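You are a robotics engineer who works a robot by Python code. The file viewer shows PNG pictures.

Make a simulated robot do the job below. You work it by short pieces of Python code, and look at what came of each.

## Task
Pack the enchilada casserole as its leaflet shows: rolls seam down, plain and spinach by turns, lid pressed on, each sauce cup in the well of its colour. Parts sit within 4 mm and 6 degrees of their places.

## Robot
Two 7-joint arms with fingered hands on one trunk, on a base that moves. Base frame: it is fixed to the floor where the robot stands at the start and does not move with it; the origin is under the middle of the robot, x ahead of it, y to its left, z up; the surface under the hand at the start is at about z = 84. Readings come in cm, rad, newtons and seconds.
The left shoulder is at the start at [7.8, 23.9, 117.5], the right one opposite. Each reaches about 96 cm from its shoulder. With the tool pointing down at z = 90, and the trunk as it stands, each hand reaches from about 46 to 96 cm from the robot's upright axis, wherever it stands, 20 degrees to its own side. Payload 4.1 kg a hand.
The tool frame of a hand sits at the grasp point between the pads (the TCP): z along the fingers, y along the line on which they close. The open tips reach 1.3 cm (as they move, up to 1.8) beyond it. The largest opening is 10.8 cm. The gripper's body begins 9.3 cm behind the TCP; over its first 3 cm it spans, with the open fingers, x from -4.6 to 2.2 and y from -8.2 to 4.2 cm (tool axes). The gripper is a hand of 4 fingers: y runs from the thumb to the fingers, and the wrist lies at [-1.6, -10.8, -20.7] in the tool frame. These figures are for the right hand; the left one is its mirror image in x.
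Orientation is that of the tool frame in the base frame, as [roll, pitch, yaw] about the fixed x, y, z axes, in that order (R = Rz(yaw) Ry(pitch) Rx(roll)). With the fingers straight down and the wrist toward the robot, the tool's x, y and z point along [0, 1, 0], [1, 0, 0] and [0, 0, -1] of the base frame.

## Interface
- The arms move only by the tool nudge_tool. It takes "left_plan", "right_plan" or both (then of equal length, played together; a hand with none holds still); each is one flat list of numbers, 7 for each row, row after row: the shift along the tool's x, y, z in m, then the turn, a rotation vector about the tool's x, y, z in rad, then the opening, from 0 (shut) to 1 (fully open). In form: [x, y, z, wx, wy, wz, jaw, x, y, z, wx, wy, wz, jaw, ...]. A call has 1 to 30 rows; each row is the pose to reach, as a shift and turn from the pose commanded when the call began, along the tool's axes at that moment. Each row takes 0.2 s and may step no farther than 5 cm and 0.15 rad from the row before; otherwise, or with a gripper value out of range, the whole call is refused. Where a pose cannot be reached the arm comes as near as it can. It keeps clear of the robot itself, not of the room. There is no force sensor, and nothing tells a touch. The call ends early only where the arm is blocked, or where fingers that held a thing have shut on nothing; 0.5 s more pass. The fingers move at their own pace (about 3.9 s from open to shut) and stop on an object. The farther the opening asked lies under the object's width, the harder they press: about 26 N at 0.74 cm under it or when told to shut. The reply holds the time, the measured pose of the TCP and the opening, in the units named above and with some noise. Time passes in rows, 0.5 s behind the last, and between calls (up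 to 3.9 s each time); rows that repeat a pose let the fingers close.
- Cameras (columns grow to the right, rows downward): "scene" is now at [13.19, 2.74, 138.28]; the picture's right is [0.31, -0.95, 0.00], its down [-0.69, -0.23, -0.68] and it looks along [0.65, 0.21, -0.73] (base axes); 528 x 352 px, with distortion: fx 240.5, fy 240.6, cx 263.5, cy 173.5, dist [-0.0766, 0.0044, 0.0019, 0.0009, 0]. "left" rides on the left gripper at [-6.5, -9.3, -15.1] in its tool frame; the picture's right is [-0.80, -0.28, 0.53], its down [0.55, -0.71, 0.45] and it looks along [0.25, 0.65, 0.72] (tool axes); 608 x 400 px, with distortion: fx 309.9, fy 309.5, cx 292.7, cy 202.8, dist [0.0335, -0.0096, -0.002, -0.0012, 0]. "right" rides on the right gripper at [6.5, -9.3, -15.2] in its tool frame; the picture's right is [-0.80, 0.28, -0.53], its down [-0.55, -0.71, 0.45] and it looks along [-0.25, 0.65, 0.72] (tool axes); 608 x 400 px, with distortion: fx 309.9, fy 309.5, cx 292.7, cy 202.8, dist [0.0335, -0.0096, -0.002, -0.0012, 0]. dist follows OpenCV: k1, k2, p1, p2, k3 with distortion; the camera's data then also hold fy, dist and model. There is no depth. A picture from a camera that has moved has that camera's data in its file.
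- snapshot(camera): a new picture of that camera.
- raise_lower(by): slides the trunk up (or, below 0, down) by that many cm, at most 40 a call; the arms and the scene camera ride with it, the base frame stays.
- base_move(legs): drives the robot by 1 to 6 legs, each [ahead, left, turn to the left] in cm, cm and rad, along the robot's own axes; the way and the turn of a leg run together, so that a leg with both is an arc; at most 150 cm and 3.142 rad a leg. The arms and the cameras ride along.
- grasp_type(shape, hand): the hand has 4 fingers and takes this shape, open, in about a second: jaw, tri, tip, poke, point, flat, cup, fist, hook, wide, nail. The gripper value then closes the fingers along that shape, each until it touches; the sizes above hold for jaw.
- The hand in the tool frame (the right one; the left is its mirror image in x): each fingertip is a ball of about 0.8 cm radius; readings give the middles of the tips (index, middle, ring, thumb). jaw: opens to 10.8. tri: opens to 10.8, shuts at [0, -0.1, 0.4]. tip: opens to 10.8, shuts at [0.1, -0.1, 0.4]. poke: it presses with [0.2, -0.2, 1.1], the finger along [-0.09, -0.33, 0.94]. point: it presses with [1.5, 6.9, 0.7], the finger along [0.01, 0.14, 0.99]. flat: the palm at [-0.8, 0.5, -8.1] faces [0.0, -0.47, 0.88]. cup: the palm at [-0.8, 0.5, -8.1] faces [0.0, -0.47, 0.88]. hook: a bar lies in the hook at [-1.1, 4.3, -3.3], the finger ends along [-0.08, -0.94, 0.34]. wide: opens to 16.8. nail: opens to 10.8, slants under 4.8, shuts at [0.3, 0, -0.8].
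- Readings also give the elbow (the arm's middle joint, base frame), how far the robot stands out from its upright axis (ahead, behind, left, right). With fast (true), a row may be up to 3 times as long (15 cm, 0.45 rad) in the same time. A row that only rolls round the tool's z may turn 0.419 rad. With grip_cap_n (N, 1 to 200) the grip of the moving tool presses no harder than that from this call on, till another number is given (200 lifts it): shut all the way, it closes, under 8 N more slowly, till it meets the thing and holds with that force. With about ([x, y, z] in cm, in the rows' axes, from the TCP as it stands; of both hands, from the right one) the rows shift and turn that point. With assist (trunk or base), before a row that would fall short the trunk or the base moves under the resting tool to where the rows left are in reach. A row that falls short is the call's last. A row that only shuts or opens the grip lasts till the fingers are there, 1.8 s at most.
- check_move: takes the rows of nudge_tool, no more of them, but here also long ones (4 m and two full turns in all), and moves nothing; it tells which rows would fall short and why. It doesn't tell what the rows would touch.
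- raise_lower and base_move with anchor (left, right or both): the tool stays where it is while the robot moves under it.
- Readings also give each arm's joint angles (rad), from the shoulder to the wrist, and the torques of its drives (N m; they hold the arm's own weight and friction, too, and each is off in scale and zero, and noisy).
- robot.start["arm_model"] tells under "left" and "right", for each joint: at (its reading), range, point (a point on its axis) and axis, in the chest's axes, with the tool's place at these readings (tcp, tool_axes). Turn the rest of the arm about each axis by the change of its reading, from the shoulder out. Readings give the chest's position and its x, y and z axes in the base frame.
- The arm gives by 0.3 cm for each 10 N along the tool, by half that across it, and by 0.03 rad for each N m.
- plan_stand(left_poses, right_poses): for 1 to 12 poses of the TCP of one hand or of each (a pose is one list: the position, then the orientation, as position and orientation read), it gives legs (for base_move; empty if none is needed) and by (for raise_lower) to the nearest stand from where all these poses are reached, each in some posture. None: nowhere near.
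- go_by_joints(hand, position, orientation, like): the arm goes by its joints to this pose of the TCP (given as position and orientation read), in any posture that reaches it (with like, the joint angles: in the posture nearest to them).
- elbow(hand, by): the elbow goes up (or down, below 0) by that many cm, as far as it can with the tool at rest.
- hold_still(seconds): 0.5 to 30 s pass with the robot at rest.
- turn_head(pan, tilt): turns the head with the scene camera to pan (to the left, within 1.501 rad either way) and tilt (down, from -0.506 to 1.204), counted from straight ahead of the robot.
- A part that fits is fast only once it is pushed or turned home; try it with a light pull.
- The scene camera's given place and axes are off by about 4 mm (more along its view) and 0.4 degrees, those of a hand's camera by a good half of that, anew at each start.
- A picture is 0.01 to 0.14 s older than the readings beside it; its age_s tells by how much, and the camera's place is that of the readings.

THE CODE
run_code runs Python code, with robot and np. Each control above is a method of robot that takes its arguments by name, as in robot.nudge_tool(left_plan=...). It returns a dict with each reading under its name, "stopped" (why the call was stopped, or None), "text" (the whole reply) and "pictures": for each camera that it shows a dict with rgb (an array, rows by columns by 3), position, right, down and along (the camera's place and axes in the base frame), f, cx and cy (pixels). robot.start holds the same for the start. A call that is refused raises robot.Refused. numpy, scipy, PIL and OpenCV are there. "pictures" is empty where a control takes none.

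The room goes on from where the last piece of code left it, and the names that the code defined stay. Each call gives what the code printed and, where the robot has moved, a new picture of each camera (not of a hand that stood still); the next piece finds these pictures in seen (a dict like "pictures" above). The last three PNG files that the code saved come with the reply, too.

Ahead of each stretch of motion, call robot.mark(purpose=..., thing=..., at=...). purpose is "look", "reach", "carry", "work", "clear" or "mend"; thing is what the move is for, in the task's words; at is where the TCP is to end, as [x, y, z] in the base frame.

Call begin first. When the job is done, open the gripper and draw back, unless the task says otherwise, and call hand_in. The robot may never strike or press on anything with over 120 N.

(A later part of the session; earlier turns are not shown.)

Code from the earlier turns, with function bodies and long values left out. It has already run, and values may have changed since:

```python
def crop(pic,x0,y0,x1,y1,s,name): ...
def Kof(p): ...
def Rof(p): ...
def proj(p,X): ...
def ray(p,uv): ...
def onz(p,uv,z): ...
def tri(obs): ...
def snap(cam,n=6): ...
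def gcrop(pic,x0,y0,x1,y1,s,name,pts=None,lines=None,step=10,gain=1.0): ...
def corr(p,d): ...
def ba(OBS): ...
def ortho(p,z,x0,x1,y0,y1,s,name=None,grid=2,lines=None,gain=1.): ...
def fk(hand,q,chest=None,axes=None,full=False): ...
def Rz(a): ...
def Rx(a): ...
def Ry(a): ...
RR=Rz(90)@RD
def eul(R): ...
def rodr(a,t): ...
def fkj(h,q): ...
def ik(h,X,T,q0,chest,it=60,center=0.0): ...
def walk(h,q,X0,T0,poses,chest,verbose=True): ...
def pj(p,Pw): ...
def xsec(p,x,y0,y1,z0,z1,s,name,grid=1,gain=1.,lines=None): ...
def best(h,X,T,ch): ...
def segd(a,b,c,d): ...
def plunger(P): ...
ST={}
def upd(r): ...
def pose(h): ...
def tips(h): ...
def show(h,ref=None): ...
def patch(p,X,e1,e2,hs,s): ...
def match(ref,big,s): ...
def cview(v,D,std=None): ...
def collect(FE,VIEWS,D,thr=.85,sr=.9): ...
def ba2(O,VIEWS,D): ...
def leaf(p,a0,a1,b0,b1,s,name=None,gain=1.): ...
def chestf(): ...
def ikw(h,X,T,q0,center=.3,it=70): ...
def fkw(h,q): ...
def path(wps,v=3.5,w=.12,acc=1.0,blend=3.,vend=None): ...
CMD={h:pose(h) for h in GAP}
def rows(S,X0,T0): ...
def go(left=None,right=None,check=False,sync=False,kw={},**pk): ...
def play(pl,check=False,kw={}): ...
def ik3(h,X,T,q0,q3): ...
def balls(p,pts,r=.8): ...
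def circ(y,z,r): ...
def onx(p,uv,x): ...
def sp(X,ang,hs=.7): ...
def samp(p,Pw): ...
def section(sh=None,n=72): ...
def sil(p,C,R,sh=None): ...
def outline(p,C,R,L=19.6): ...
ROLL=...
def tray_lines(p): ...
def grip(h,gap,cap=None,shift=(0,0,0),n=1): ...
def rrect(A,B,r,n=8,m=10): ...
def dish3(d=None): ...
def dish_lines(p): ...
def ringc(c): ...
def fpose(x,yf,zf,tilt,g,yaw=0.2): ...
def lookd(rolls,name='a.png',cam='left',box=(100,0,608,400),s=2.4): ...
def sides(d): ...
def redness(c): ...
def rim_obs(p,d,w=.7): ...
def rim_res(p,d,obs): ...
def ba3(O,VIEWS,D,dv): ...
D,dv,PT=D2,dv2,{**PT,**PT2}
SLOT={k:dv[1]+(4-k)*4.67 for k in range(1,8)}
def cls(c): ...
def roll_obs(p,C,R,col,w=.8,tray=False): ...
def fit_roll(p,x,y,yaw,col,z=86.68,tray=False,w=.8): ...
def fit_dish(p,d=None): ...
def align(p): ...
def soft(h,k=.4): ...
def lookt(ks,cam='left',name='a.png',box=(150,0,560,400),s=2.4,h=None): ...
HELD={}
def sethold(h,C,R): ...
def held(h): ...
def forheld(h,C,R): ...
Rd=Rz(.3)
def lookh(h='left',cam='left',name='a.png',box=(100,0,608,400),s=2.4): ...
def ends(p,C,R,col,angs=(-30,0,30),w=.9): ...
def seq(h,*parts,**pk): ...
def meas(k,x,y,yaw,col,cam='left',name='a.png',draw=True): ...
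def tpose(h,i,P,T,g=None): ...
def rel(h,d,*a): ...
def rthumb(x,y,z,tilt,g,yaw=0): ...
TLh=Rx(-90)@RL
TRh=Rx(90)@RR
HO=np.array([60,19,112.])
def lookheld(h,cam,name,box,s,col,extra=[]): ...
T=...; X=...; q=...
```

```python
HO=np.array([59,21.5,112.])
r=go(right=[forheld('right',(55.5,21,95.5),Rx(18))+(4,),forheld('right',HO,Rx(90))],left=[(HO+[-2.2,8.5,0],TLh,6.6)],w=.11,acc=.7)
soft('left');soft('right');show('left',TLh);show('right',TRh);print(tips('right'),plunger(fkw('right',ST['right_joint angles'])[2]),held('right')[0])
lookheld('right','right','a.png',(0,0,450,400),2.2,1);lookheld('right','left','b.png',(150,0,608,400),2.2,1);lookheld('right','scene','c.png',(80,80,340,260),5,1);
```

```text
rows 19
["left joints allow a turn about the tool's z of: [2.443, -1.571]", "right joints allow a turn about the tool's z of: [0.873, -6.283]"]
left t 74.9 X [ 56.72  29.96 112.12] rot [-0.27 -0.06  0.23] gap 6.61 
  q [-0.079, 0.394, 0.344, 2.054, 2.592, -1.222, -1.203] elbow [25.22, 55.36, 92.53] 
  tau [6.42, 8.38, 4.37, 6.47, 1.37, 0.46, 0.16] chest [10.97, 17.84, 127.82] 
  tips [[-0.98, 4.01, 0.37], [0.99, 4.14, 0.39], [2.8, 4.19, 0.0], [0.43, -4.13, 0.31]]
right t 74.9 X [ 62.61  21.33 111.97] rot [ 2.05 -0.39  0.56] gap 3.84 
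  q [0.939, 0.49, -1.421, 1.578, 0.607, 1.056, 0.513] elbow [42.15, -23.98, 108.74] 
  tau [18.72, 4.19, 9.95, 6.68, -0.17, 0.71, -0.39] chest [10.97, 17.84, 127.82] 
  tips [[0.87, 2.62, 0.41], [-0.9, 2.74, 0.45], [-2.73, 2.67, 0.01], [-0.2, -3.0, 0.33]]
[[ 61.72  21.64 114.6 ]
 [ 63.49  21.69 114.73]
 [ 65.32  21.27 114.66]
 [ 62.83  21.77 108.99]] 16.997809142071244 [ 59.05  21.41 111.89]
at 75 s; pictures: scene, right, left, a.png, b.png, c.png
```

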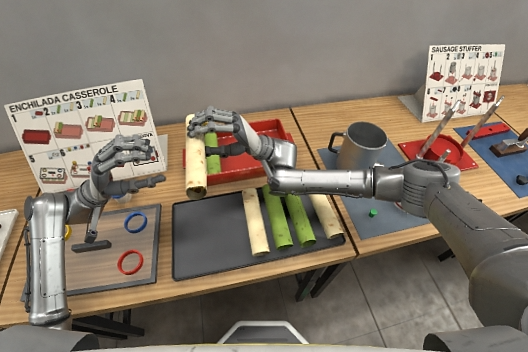

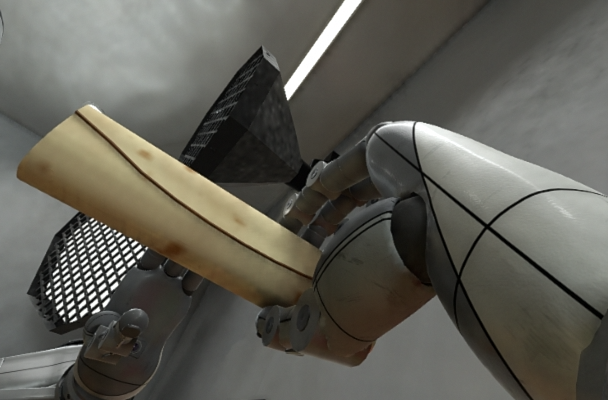

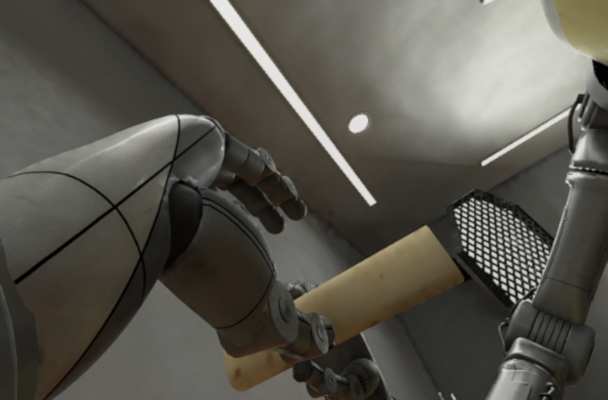

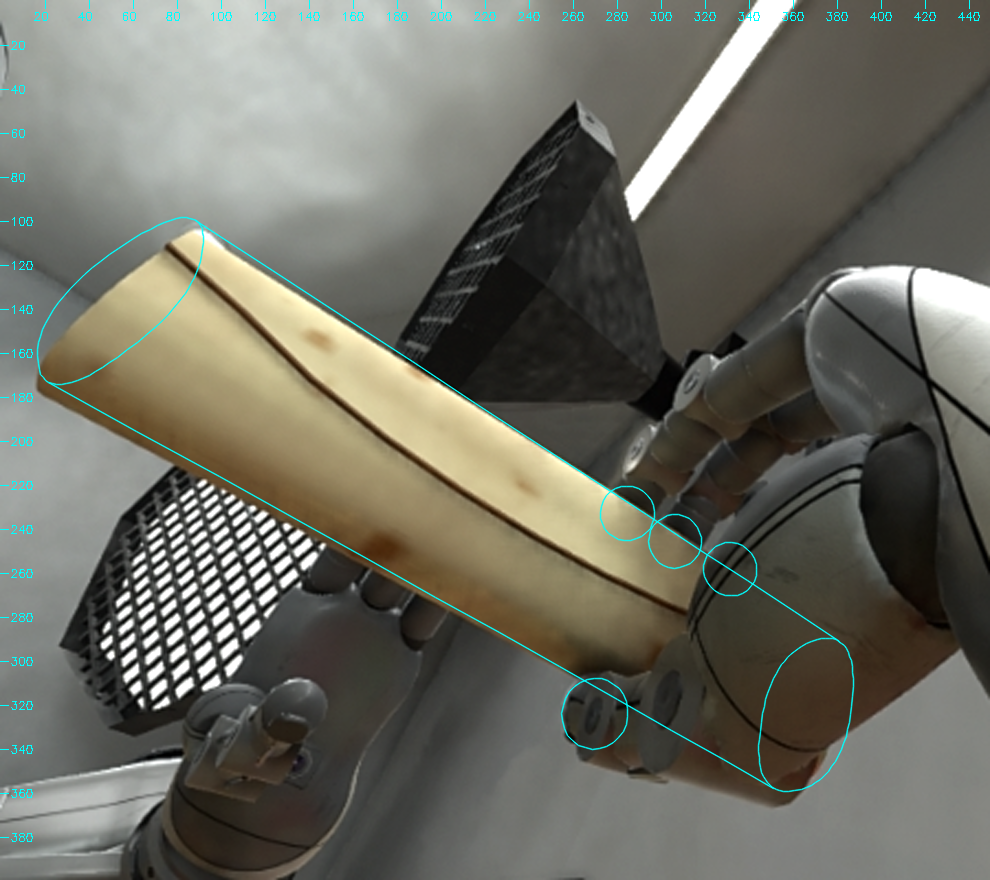

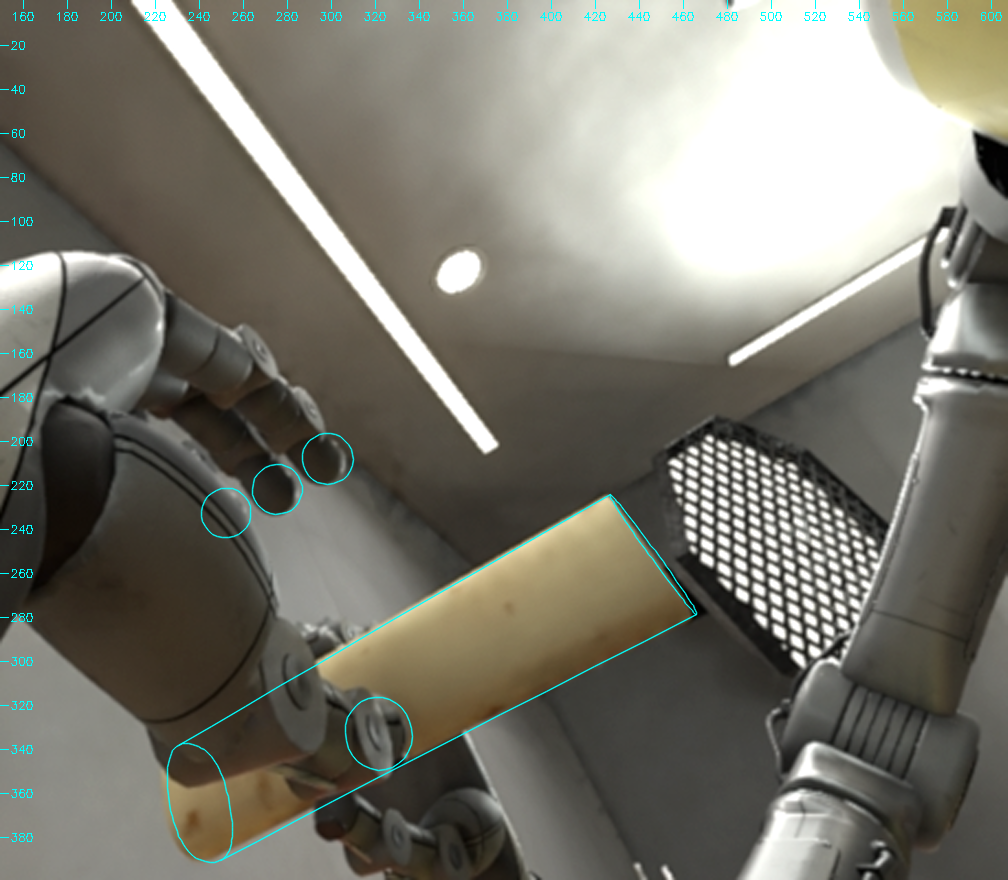

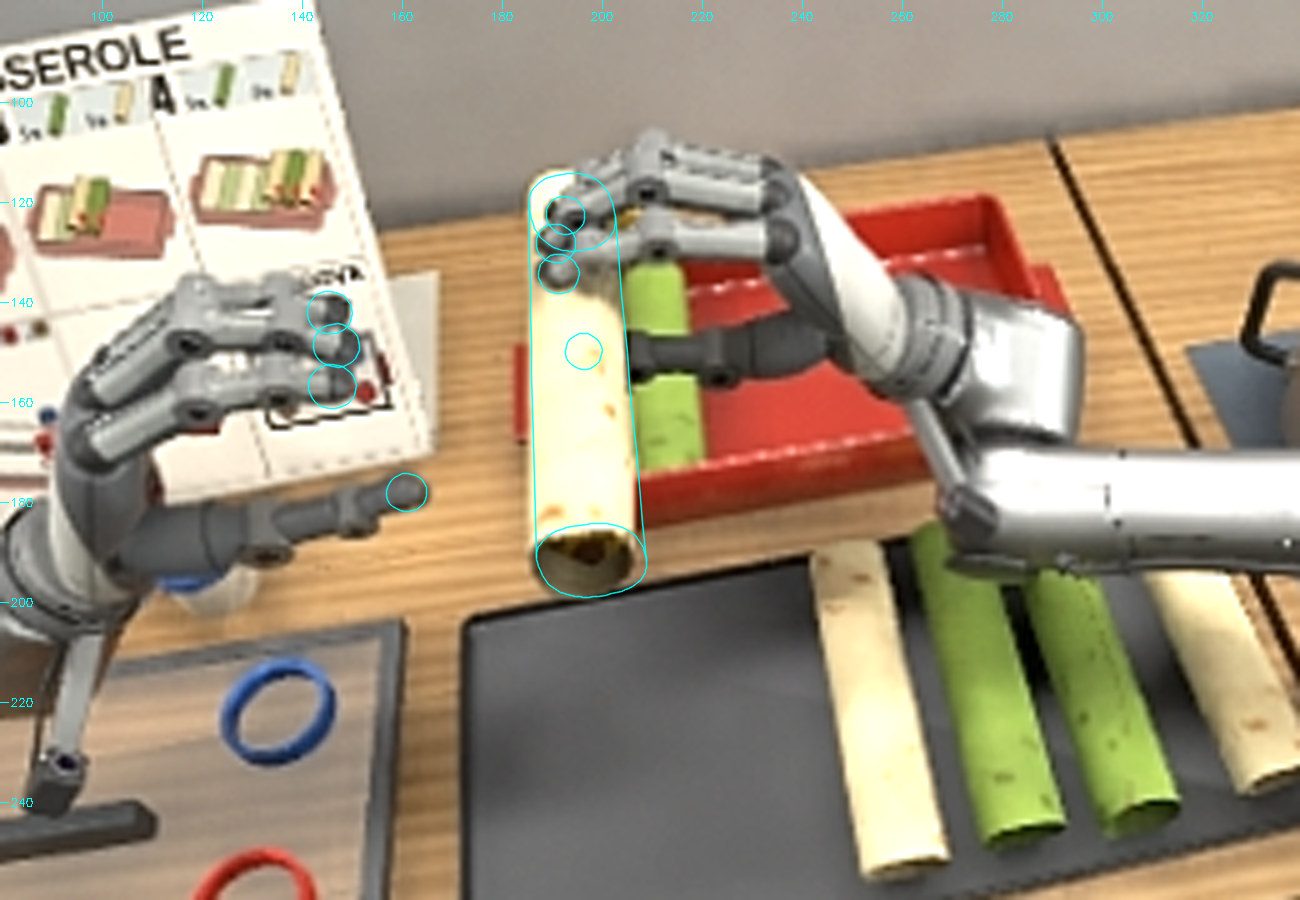

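```python
robot.mark(purpose='reach',thing='seam-up plain roll in the right hand',at=[56.8,21.72,112.0])
r=go(left=[((56.8,21.72,112.0),TLh,5.8,1,1.8)],acc=.6)
print(tips('left'),tips('right'))
if np.linalg.norm(pose('left')[0]-CMD['left'][0])<.3:
    r=grip('left',0,18,n=2)
show('left',TLh);show('right',TRh);print(tips('left'),tips('right'))
lookheld('right','right','a.png',(0,0,450,400),2.2,1);lookheld('right','left','b.png',(100,0,608,400),2.2,1);lookheld('right','scene','c.png',(110,80,300,240),5,1);
```

```text
rows 8
["left joints allow a turn about the tool's z of: [2.618, -1.396]"]
[[ 55.84  21.48 115.74]
 [ 57.74  21.28 115.75]
 [ 59.57  21.92 115.71]
 [ 57.15  21.38 108.36]] [[ 61.69  21.61 114.59]
 [ 63.46  21.66 114.72]
 [ 65.23  21.27 114.74]
 [ 62.79  21.74 108.97]]
rows 2
["left joints allow a turn about the tool's z of: [2.618, -1.396]"]
left t 78.9 X [ 56.77  21.81 112.  ] rot [-0.27 -0.12  0.17] gap 3.87 
  q [-0.033, 0.316, 0.178, 2.122, 2.445, -1.091, -1.234] elbow [26.62, 51.65, 91.58] 
  tau [7.2, 5.92, 3.44, 6.87, 1.39, 0.27, 0.19] chest [10.97, 17.8, 127.85] 
  tips [[-0.94, 2.52, 0.37], [0.97, 2.59, 0.4], [2.65, 2.68, 0.11], [0.31, -2.97, 0.2]]
right t 78.9 X [ 62.58  21.3  111.96] rot [ 1.99 -0.34  0.33] gap 3.85 
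  q [0.937, 0.492, -1.421, 1.58, 0.607, 1.054, 0.513] elbow [41.93, -23.97, 108.73] 
  tau [18.7, 4.96, 9.52, 6.38, -0.2, 0.79, -0.24] chest [10.97, 17.8, 127.85] 
  tips [[0.87, 2.62, 0.41], [-0.9, 2.74, 0.45], [-2.74, 2.68, 0.0], [-0.2, -3.0, 0.33]]
[[ 55.83  21.45 114.52]
 [ 57.74  21.43 114.59]
 [ 59.41  21.72 114.69]
 [ 57.09  21.6  109.03]] [[ 61.69  21.61 114.59]
 [ 63.46  21.66 114.72]
 [ 65.3   21.22 114.65]
 [ 62.8   21.74 108.97]]
at 79 s; pictures: scene, left, a.png, b.png, c.png
```

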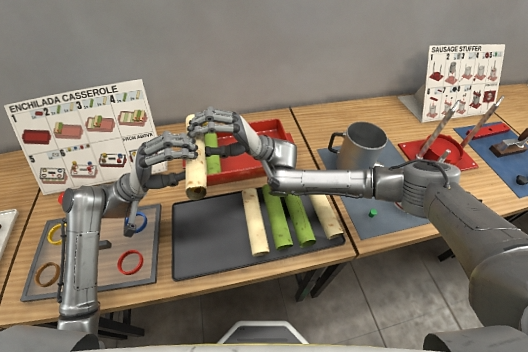

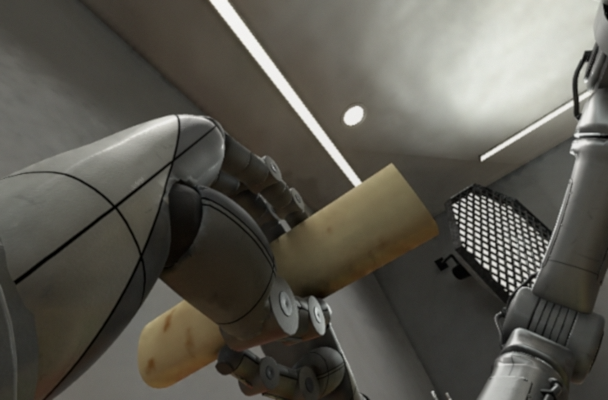

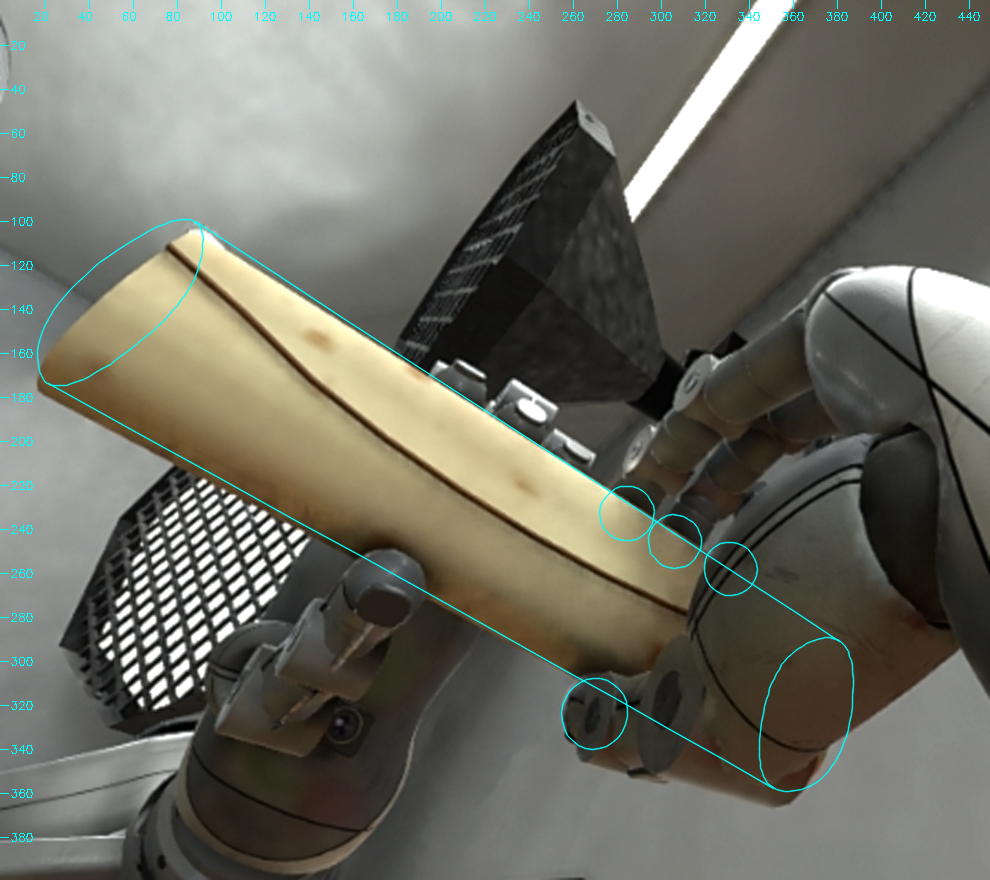

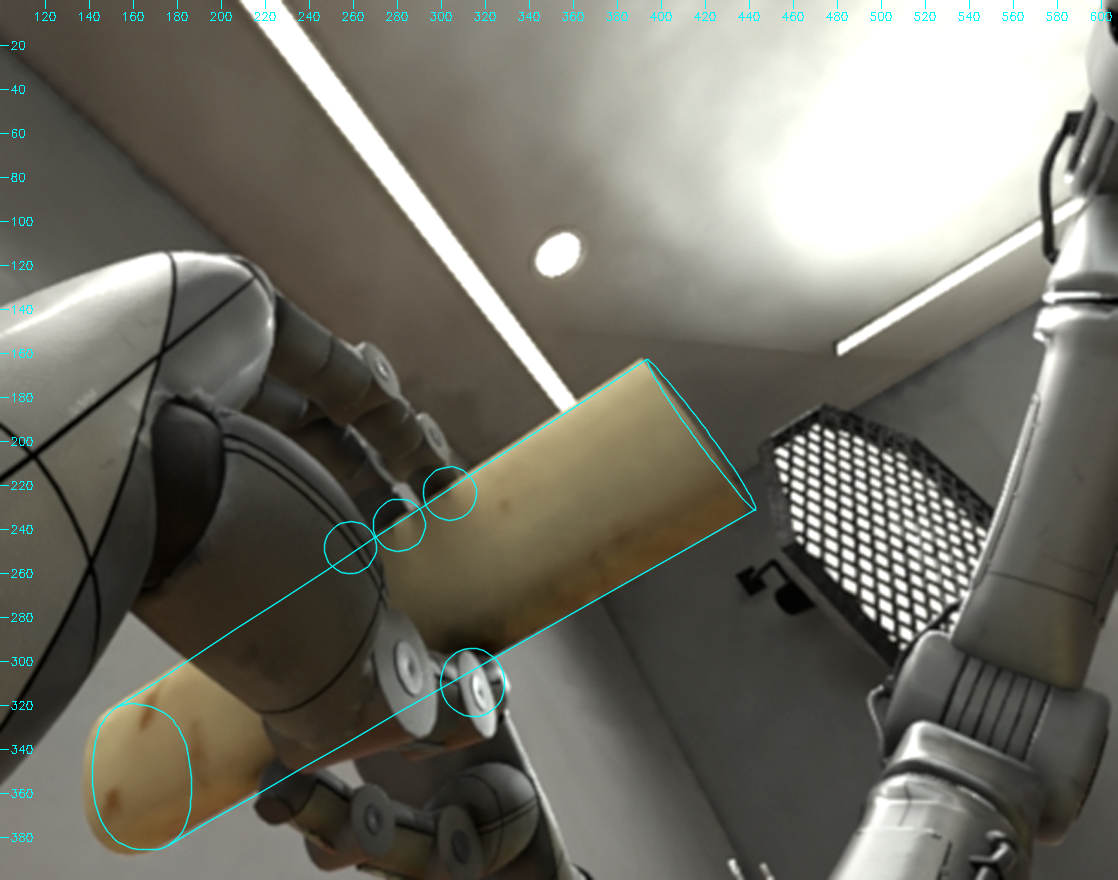

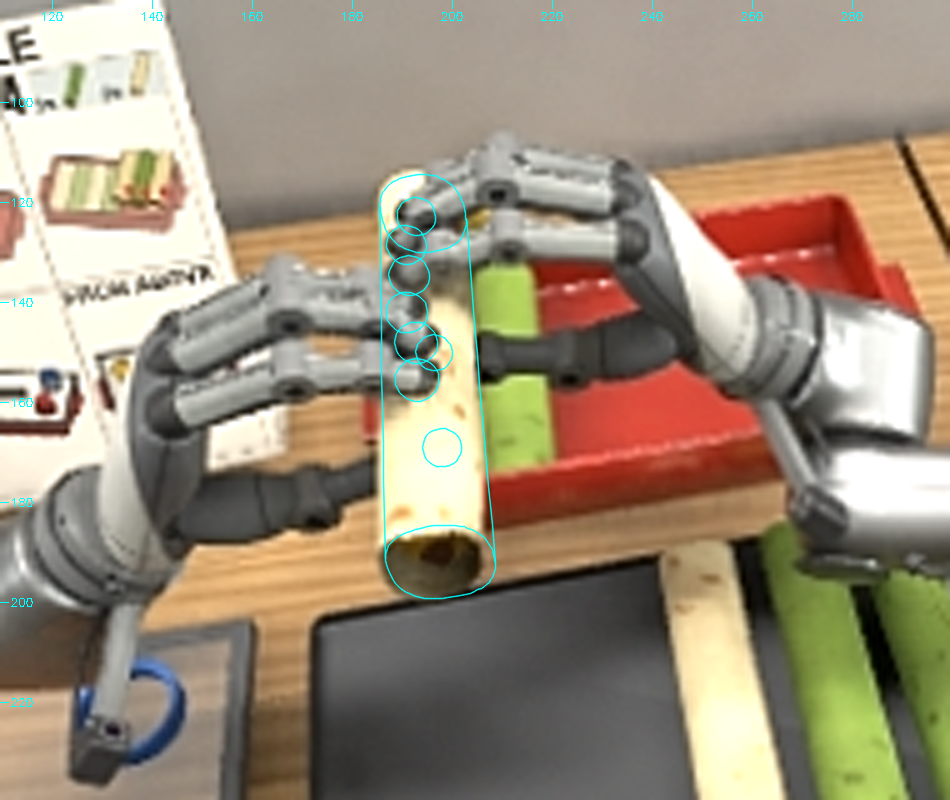

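```python
def sim(h,q,S,center=0.0,pr=3):
    q=np.array(q,float);pm=99;zl=999;out=[]
    for i,(X,T,g) in enumerate(S):
        q,e,mg,P=ikw(h,X,T,q,center=center,it=13 if center else 20);pm=min(pm,plunger(P));zl=min(zl,P[3:,2].min())
        if pr and (i%pr==0 or i==len(S)-1): print('  ',X,'e %.1f mg %.2f'%(e,mg),q,'elbow',P[3],'pl %.0f'%plunger(P))
    return q,round(pm,1),round(zl,1)
qa=[1.707,0.424,-2.217,1.84,0.504,0.08,0.895];Xa,Ta,_=fkw('right',qa)
S=path([(Xa,Ta,0),forheld('right',(55.5,21,95.5),Rx(18))+(4,),forheld('right',HO,Rx(90))],w=.11,acc=.7)
for cc in(0,.01,.02,.04): print(cc,sim('right',qa,S,cc,0))
print(ST['right_joint angles'])
for W in([((62.6,15,114),Rx(85)@RR,6,4),((62,6,122),Rx(35)@Rz(-10)@RR,6,8),((60,-10,120),Rz(-30)@RR,6)],
         [((62.6,15,114),Rx(85)@RR,6,4),((60,0,130),Rx(40)@Rz(-15)@RR,6)],
         [((62.6,15,114),Rx(85)@RR,6,4),((52,-6,122),Rz(-30)@Rx(25)@RR,6)]):
    S=path([CMD['right']+(6,)]+W)
    for cc in(0,.02,.06): print(cc,sim('right',ST['right_joint angles'],S,cc,0))
```

```text
0 (array([ 0.93,  0.5 , -1.42,  1.6 ,  0.61,  1.04,  0.5 ]), np.float64(12.1), np.float64(100.9))
0.01 (array([ 0.92,  0.5 , -1.4 ,  1.6 ,  0.59,  1.03,  0.52]), np.float64(12.1), np.float64(100.9))
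0.02 (array([ 0.91,  0.49, -1.38,  1.59,  0.57,  1.02,  0.54]), np.float64(12.1), np.float64(100.9))
0.04 (array([ 0.88,  0.48, -1.35,  1.59,  0.53,  1.01,  0.57]), np.float64(12.1), np.float64(100.9))
[0.937, 0.492, -1.421, 1.58, 0.607, 1.054, 0.513]
0 (array([ 2.35,  1.24, -2.55,  1.95, -0.22,  0.57,  1.91]), np.float64(10.6), np.float64(101.3))
0.02 (array([ 2.29,  1.27, -2.46,  1.93, -0.32,  0.59,  2.  ]), np.float64(10.6), np.float64(101.3))
0.06 (array([ 2.14,  1.33, -2.22,  1.89, -0.54,  0.67,  2.19]), np.float64(10.5), np.float64(101.3))
0 (array([ 1.77,  1.35, -1.81,  1.97,  0.27,  0.73,  1.51]), np.float64(10.7), np.float64(101.3))
0.02 (array([ 1.73,  1.35, -1.76,  1.96,  0.23,  0.73,  1.55]), np.float64(10.6), np.float64(101.3))
0.06 (array([ 1.66,  1.34, -1.67,  1.95,  0.16,  0.72,  1.61]), np.float64(10.4), np.float64(101.3))
0 (array([ 2.06,  1.66, -2.25,  2.35, -0.08,  0.33,  1.61]), np.float64(12.0), np.float64(101.3))
0.02 (array([ 1.98,  1.67, -2.15,  2.33, -0.15,  0.34,  1.68]), np.float64(12.0), np.float64(101.3))
0.06 (array([ 1.84,  1.68, -1.99,  2.31, -0.26,  0.36,  1.79]), np.float64(12.2), np.float64(101.3))
at 79 s; pictures: none, as the robot has not moved
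```

```python
for W in([((61,16.5,113),Rx(88)@RR,6,3),((50,8,124),Rz(-20)@Rx(50)@RR,6,8),((50,-6,122),Rz(-30)@Rx(25)@RR,6)],
         [((62.6,17,112.5),Rx(88)@RR,6,2),((46,2,124),Rz(-35)@Rx(45)@RR,6)],
         [((62.6,17,112.5),Rx(88)@RR,6,2),((50,-8,118),Rz(-55)@Rx(70)@RR,6)],
         [((62.6,17,112.5),Rx(88)@RR,6,2),((55,-14,118),Rz(-65)@Rx(50)@RR,6)],
         [((62.6,17,112.5),Rx(88)@RR,6,2),((58,-16,116),Rz(-65)@Rx(25)@RR,6)],
         [((62.6,17,112.5),Rx(88)@RR,6,2),((56,2,116),Rz(-45)@Rx(65)@RR,6,8),((60,-16,116),Rz(-60)@Rx(15)@RR,6)]):
    S=path([CMD['right']+(6,)]+W)
    q,a,b=sim('right',ST['right_joint angles'],S,0,0);print(q,a,b,fkw('right',q)[2][[3,5]].ravel(),fkw('right',q)[0])
    S2_=path([S[-1],((58,-2,93),RR,5.6),((58,-2,86.5),RR,5.6)]);q,a,b=sim('right',q,S2_,0,0);print('   pick',q,a,b)
    S2_=path([S2_[-1],((58,-1,92),RR,5.6),((56,18,99),Rx(20)@RR,5.6,8),((62.6,21.3,112),TRh,5.6)]);q,a,b=sim('right',q,S2_,0,0);print('   ho',q,a,b)
```

```text
[ 2.16  1.71 -2.36  2.39 -0.11  0.32  1.61] 14.0 101.2 [ 15.18 -42.43 144.84  41.56 -23.11 136.54] [ 50.  -6. 122.]
   pick [ 1.54  0.83 -2.29  1.77 -0.1   0.32  1.13] 11.9 103.2
   ho [ 0.78  0.44 -1.2   1.56  0.31  0.94  0.74] 11.7 100.7
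[ 0.65  1.6  -0.8   2.49 -0.47 -0.05  1.94] 14.1 101.1 [ 15.03 -45.61 130.87  37.   -20.29 131.01] [ 51.35  -2.59 123.38]
   pick [ 1.08  0.91 -1.54  1.61 -1.11  0.73  1.89] 7.7 103.2
   ho [ 0.54  0.18 -0.75  1.41 -0.35  1.01  1.23] 7.9 94.6
[-0.24  0.89 -0.23  2.49  0.33 -0.04  0.49] 14.5 101.2 [  1.35 -34.76 103.48  32.78 -25.32 112.39] [ 52.7  -11.99 113.24]
   pick [ 1.52  0.84 -2.27  1.76 -0.15  0.33  1.18] 11.5 103.2
   ho [ 0.77  0.43 -1.17  1.55  0.28  0.93  0.77] 11.7 100.3
[-0.05  1.17 -0.16  2.49  0.29 -0.42  0.85] 14.3 101.1 [  6.63 -41.84 112.38  35.79 -27.44 122.21] [ 56.92 -17.66 116.03]
   pick [ 1.68  0.74 -2.48  1.91  0.65  0.25  0.48] 14.7 103.2
   ho [ 1.08  0.55 -1.6   1.66  0.81  1.1   0.36] 12.0 101.5
[ 0.4   1.48 -0.4   2.49  0.87 -0.68  0.75] 13.8 101.1 [ 14.   -45.61 125.41  41.74 -26.15 130.49] [ 58.6  -16.96 115.92]
   pick [ 0.86  0.89 -1.17  2.    1.52 -0.95 -0.69] 12.4 103.2
   ho [ 0.5   0.14 -0.38  1.62  2.45 -1.03 -1.42] 12.8 95.9
[ 0.68  1.43 -0.52  2.41  1.24 -0.86  0.5 ] 14.5 99.9 [ 19.25 -45.3  126.82  46.56 -25.54 133.54] [ 60. -16. 116.]
   pick [ 0.79  0.85 -1.06  1.99  1.48 -1.04 -0.69] 12.7 103.2
   ho [ 0.49  0.11 -0.35  1.63  2.41 -1.05 -1.39] 13.6 95.4
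at 79 s; pictures: none, as the robot has not moved
```

```python
sethold('left',(59.22,21.52,111.85),Rx(-90))
RWAIT=[((62.6,17,112.3),Rx(89)@RR,6.2,2,2.0),((56,2,116),Rz(-45)@Rx(65)@RR,6.2,8),((60,-16,116),Rz(-60)@Rx(15)@RR,6.2)]
SR=seq('right',('g',6.2,3),RWAIT,w=.13)
SL=seq('left',('g',0,10),[forheld('left',(69,18,103),Rx(-25))+(8,),forheld('left',(81,12.6,96),Rd)+(2.5,),forheld('left',(82.0,12.3,92.6),Rd)],w=.11,acc=.7)
print(len(SR),len(SL),sim('left',ST['left_joint angles'],SL,0,4))
play({'left':SL,'right':SR},check=True)
robot.mark(purpose='clear',thing='plain roll, handed to the left hand',at=[60,-16,116])
r=play({'right':SR[:3]})
show('left',TLh)
if r['stopped'] is None and ST['left_finger_gap']>3.5:
    robot.mark(purpose='carry',thing='second plain roll',at=list(map(float,forheld('left',(82.0,12.3,86.65),Rd)[0])))
    r=play({'left':SL[5:],'right':SR[3:]})
    soft('left');soft('right');show('left');show('right');print(held('left')[0],plunger(fkw('right',ST['right_joint angles'])[2]))
    q=lookh();lookh('left','right','b.png',(0,0,400,400),2.4)
```

```text
[ 56.8   21.72 112.  ] e 0.0 mg 0.38 [-0.04  0.32  0.17  2.13  2.44 -1.08 -1.22] elbow [26.52 51.59 91.64] pl 80
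   [ 56.8   21.72 112.  ] e 0.0 mg 0.38 [-0.04  0.32  0.17  2.13  2.44 -1.08 -1.22] elbow [26.52 51.59 91.64] pl 80
   [ 56.8   21.72 112.  ] e 0.0 mg 0.38 [-0.04  0.32  0.17  2.13  2.44 -1.08 -1.22] elbow [26.52 51.59 91.64] pl 80
   [ 57.75  21.36 111.16] e 0.0 mg 0.37 [-0.01  0.39  0.15  2.15  2.37 -1.04 -1.18] elbow [28.07 53.74 92.63] pl 81
   [ 61.09  20.08 108.19] e 0.0 mg 0.32 [ 0.12  0.64 -0.    2.19  2.09 -0.93 -0.95] elbow [34.47 60.15 97.73] pl 82
   [ 64.77  18.66 104.92] e 0.0 mg 0.32 [ 0.35  0.83 -0.26  2.19  1.73 -0.92 -0.61] elbow [ 42.69  62.76 104.66] pl 79
   [72.4  15.28 99.9 ] e 0.0 mg 0.58 [ 0.71  0.78 -0.58  1.94  1.46 -1.13 -0.42] elbow [ 52.45  56.21 109.47] pl 72
   [79.1  12.27 94.41] e 0.0 mg 0.79 [ 0.9   0.62 -0.76  1.58  1.36 -1.21 -0.49] elbow [ 57.    48.14 111.36] pl 67
   [79.55 12.14 92.89] e 0.0 mg 0.81 [ 0.89  0.6  -0.77  1.54  1.36 -1.2  -0.52] elbow [ 56.87  47.61 110.85] pl 67
23 31 (array([ 0.89,  0.6 , -0.77,  1.54,  1.36, -1.2 , -0.52]), np.float64(67.1), np.float64(91.6))
rows 31 every row is in reach
left fingertips at the last pose, as now bent (base frame): [[78.6, 9.7, 92.5], [80.5, 9.6, 92.5], [82.2, 9.5, 92.8], [79.8, 15.3, 92.5]]
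right fingertips at the last pose, as now bent (base frame): [[61.8, -14.0, 116.2], [62.8, -15.6, 116.2], [63.6, -17.1, 116.6], [57.6, -17.6, 114.8]]
rows 3
["right joints allow a turn about the tool's z of: [0.873, -6.283]"]
left t 81.0 X [ 56.76  21.81 111.97] rot [-0.16 -0.    0.  ] gap 3.8 
  q [-0.035, 0.316, 0.178, 2.122, 2.447, -1.091, -1.232] elbow [26.62, 51.65, 91.58] 
  tau [8.1, 5.78, 3.84, 7.4, 1.6, 0.55, 0.14] chest [10.97, 17.8, 127.85] 
  tips [[-0.83, 2.51, 0.4], [0.97, 2.59, 0.4], [2.78, 2.62, -0.04], [0.31, -2.97, 0.2]]
rows 26
["left joints allow a turn about the tool's z of: [1.396, -2.793]", "right joints allow a turn about the tool's z of: [0.524, -3.665]"]
left t 87.4 X [79.57 12.2  92.89] rot [-0.32  0.23  0.29] gap 3.8 
  q [0.888, 0.597, -0.754, 1.525, 1.356, -1.206, -0.536] elbow [56.54, 47.97, 110.5] 
  tau [23.97, 7.56, 10.27, 4.43, -0.34, 0.91, 0.14] chest [10.92, 17.71, 127.99] 
  tips [[-0.83, 2.51, 0.4], [0.97, 2.59, 0.4], [2.78, 2.62, -0.04], [0.31, -2.97, 0.2]]
right t 87.4 X [ 59.9  -16.07 115.89] rot [ 13.66  -7.6  -59.59] gap 6.21 
  q [0.894, 1.552, -0.836, 2.416, 1.185, -0.681, 0.588] elbow [18.73, -45.0, 132.38] 
  tau [11.19, 12.72, 8.94, 0.22, -1.1, 0.57, -0.32] chest [10.92, 17.71, 127.99] 
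  tips [[0.87, 3.92, 0.32], [-0.95, 3.79, 0.33], [-2.82, 3.88, 0.03], [-0.43, -3.81, 0.31]]
[82.02 12.37 92.58] 21.182966486207444
dish (array([82.04, 10.76,  0.24]), array([ 0, 18,  0, 14]))
dish (array([82.32, 10.87, -0.5 ]), array([22,  0, 21,  0]))
at 87 s; pictures: scene, right, left, a.png, b.png
```

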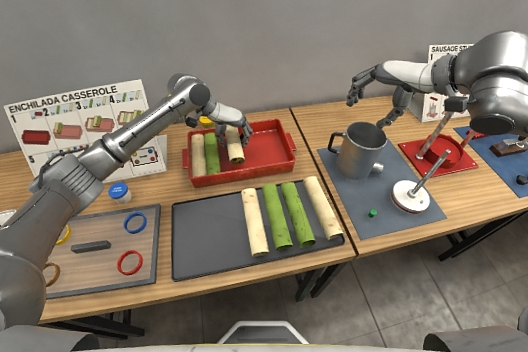

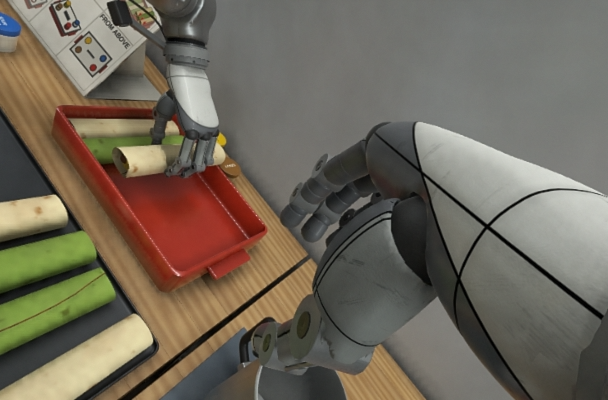

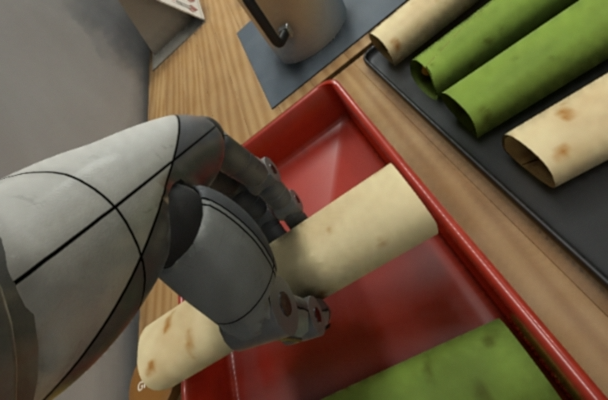

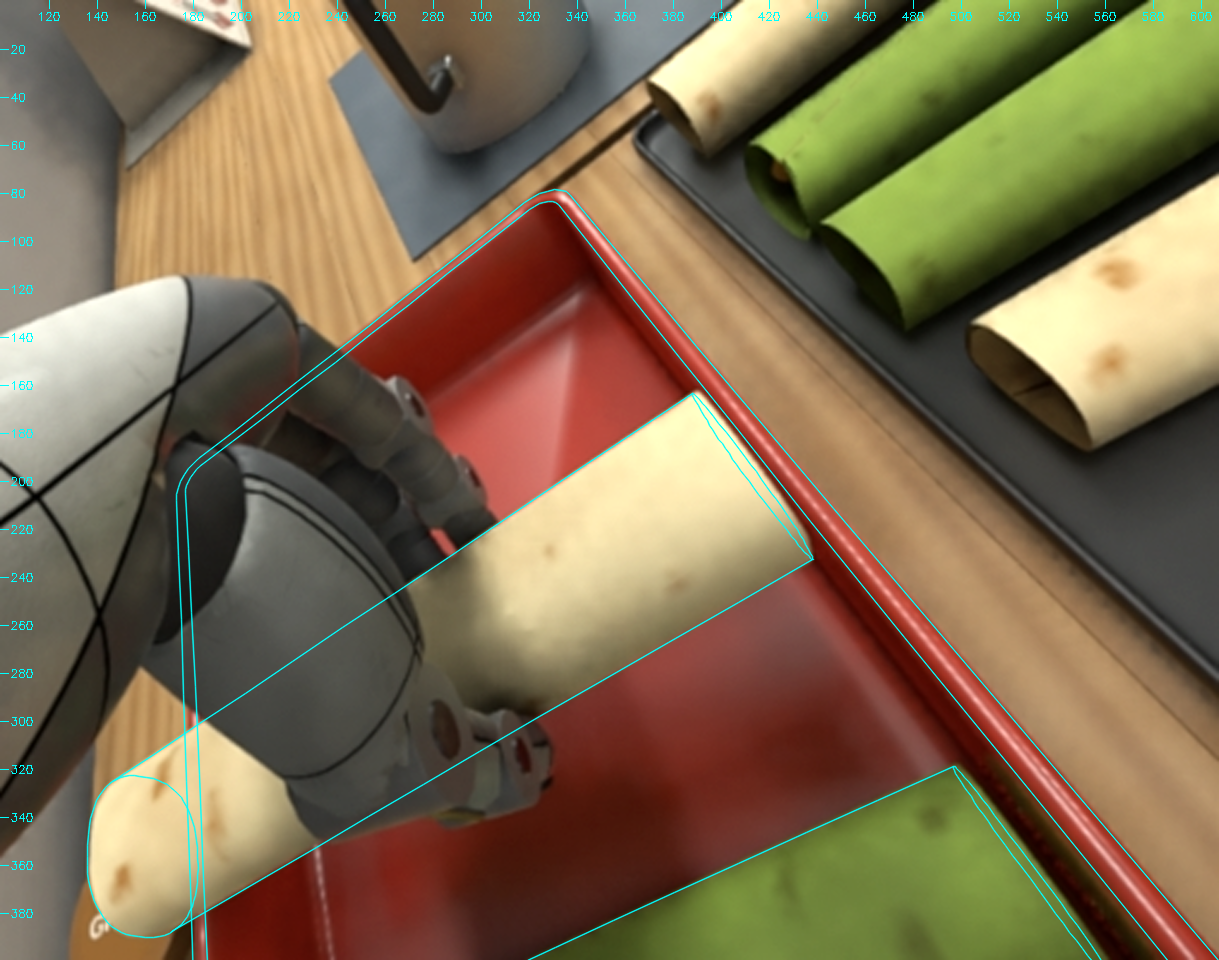

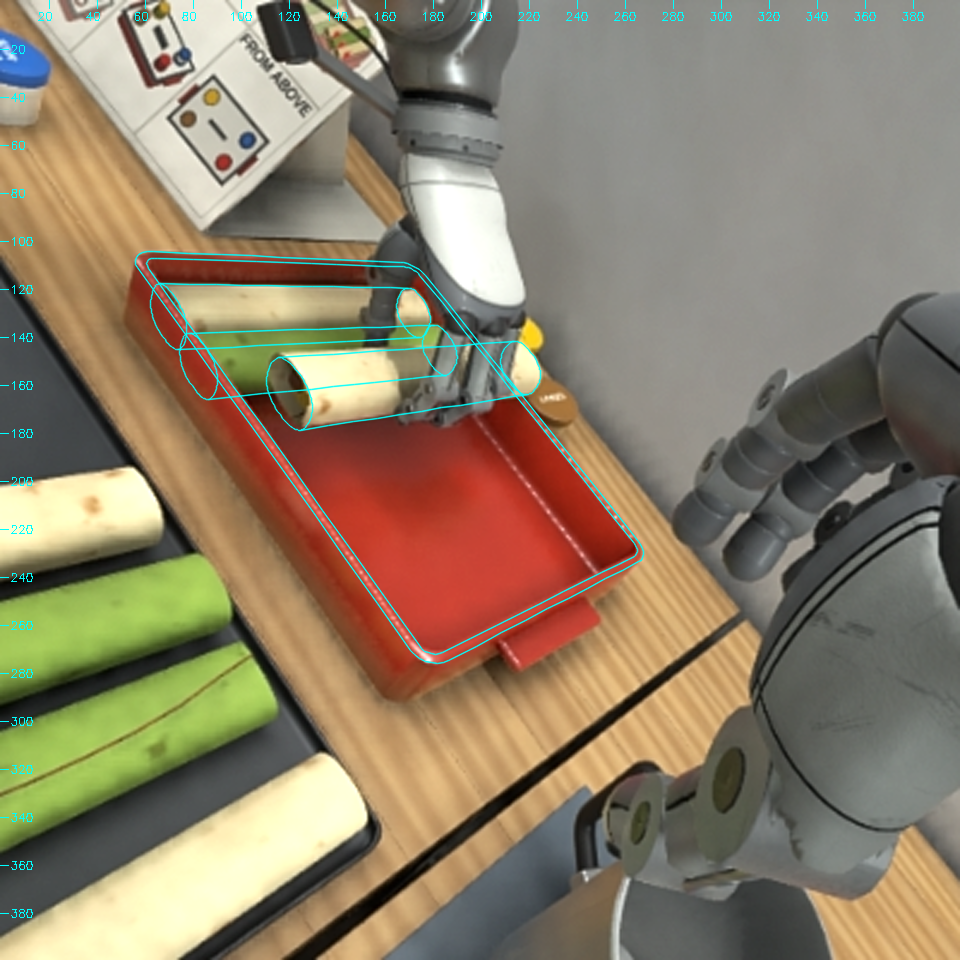

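```python
def xerr(q,col):
    qa=align(q);C,R=held('left');e=ends(qa,C,R,col);print('ends',e)
    n=np.nanmean(e[0])+9.91;f=np.nanmean(e[1])-9.91 if np.isfinite(e[1]).any() else n
    return C[0]+.7*n+.3*f-(dv[0]-np.radians(dv[2])*(C[1]-dv[1]))
dx=xerr(q,1);print('dx',dx)
def cmdheld(h): return CMD[h][0]+CMD[h][1]@HELD[h][0]
xc=cmdheld('left')[0]-dx-.03;print(xc)
if abs(dx)<.4:
    r=play({'left':seq('left',[forheld('left',(xc,12.3,86.62),Rd)+(1,1.2)],('g',5.1,1))})
    robot.mark(purpose='work',thing='second plain roll',at=list(map(float,fpose(82.2,SLOT[3]-3.03,86.5,24,7.4,4)[0])))
    r=go(left=[fpose(82.2,8.8,86.5,24,7.4,4)],w=.1)
    soft('left');show('left');print(tips('left'))
    q=meas(3,82.1,12.4,.3,1)
```

```text
ends [array([-9.91, -9.91, -9.91]), array([10.07,  9.81,  9.9 ])]
dx -0.07293697442580083
82.04967261473408
rows 7
["left joints allow a turn about the tool's z of: [1.047, -3.491]"]
rows 8
["left joints allow a turn about the tool's z of: [0.524, -2.618]"]
left t 91.8 X [81.28 12.66 88.68] rot [24.09  0.88  3.83] gap 7.6 
  q [1.054, 0.443, -0.969, 1.257, 1.182, -1.395, -0.41] elbow [58.99, 39.64, 113.22] 
  tau [24.92, 6.18, 8.65, 3.81, -0.69, 0.34, 0.15] chest [10.92, 17.66, 127.99] 
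  tips [[-0.88, 4.53, 0.33], [1.02, 4.46, 0.53], [2.8, 4.5, 0.0], [0.48, -4.48, 0.23]]
[[80.67  8.61 86.53]
 [82.56  8.88 86.37]
 [84.35  8.75 86.84]
 [81.48 16.87 90.3 ]]
3 left ['L edge: y 12.35 yaw -1.0 n19 x[-7.5,1.5] mad 0.01', 'R edge: y 12.28 yaw -1.2 n20 x[-8.5,1] mad 0.01'] ends [array([-9.99, -9.97, -9.95]), array([9.86, 9.75, 9.68])]
at 92 s; pictures: scene, left, a.png
```

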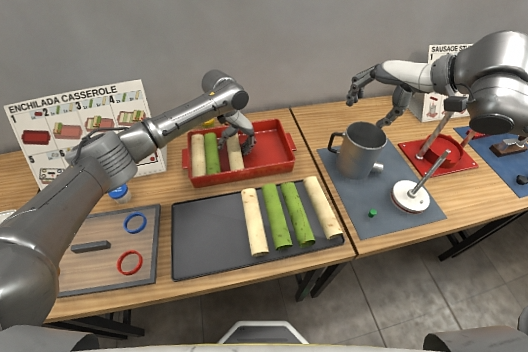

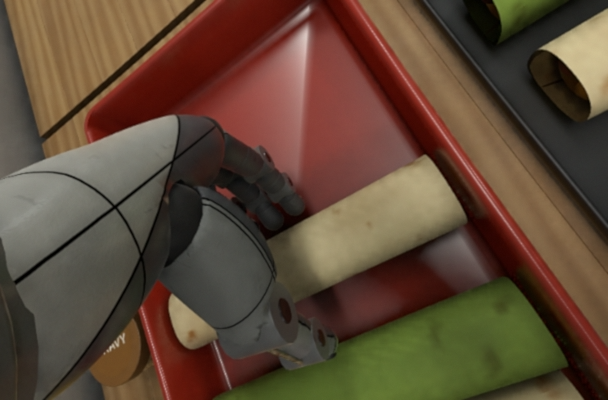

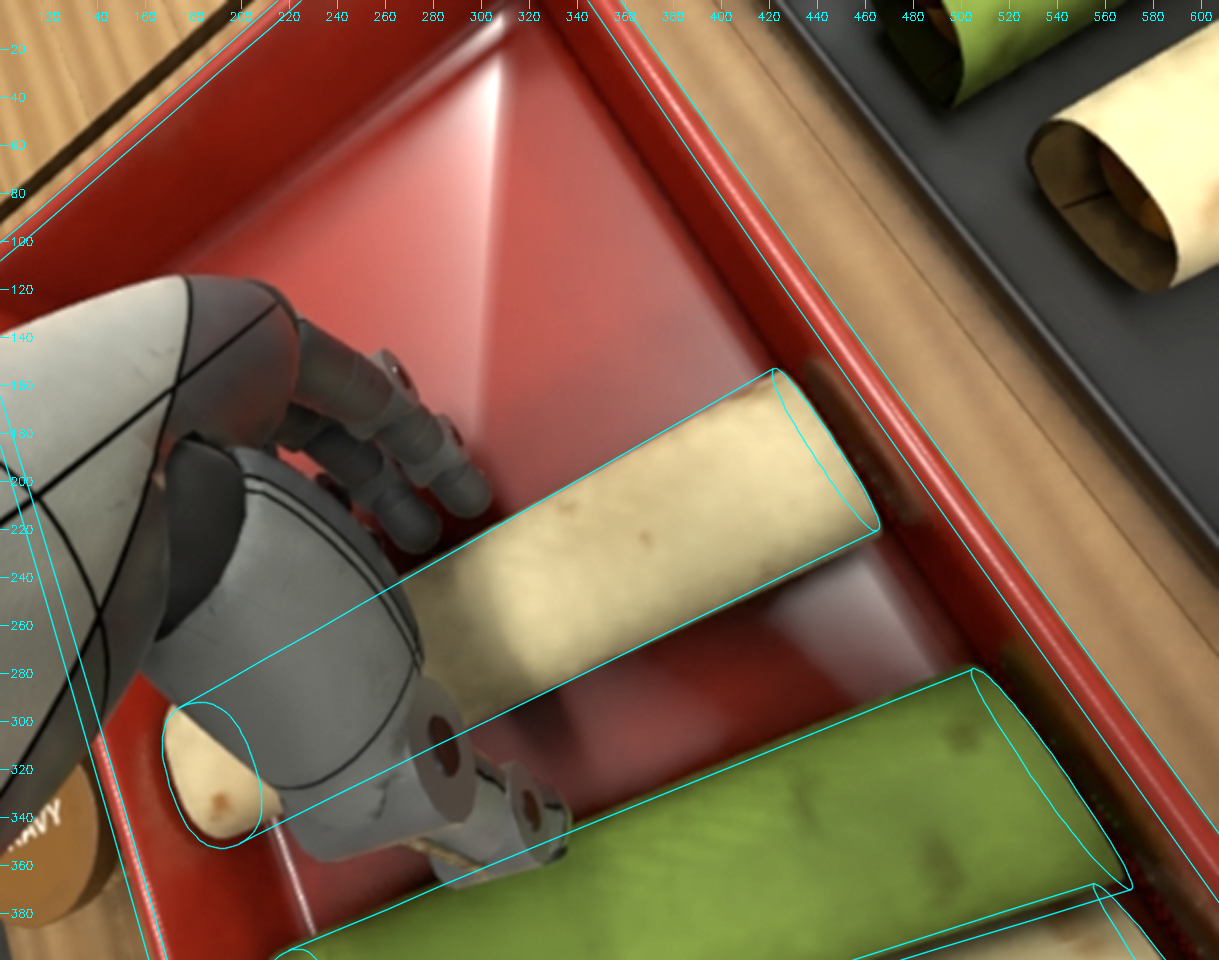

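```python
r=go(left=[fpose(82.05,9.2,86.5,24,7.4,4)+(0.3,1.0),fpose(82.1,12.35,86.5,24,7.4,4)+(1,.8)],acc=.3)
show('left');print(tips('left'))
q=meas(3,82.1,SLOT[3],.3,1);q=meas(2,82.1,SLOT[2],.3,2,draw=False);q=meas(1,82.1,SLOT[1],.3,1,draw=False)
```

```text
rows 8
["left joints allow a turn about the tool's z of: [0.698, -2.793]"]
left t 93.9 X [81.18 16.13 88.7 ] rot [23.97  0.85  3.71] gap 7.68 
  q [1.012, 0.517, -0.948, 1.333, 1.189, -1.405, -0.422] elbow [58.48, 42.79, 112.79] 
  tau [24.42, 7.29, 8.83, 3.03, -0.65, 0.27, 0.07] chest [10.9, 17.67, 127.99] 
  tips [[-0.88, 4.53, 0.33], [0.95, 4.53, 0.42], [2.8, 4.5, 0.0], [0.48, -4.48, 0.23]]
[[80.56 12.08 86.56]
 [82.39 12.23 86.47]
 [84.24 12.21 86.87]
 [81.38 20.34 90.31]]
3 left ['L edge: y 15.50 yaw 2.3 n15 x[-8.5,8.5] mad 0.00', 'R edge: y 15.44 yaw 2.1 n16 x[-8.5,1] mad 0.00'] ends [array([-10.11, -10.13, -10.15]), array([9.54, 9.63, 9.72])]
2 left ['L edge: y 20.50 yaw -0.0 n13 x[-6,4.5] mad 0.00'] ends [array([-10.  , -10.02, -10.03]), array([9.63, 9.72,  nan])]
1 left ['R edge: y 25.15 yaw 0.0 n12 x[-8.5,4.5] mad 0.00'] ends [array([-9.69, -9.7 , -9.7 ]), array([nan, nan, nan])]
at 94 s; pictures: scene, left, a.png
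```

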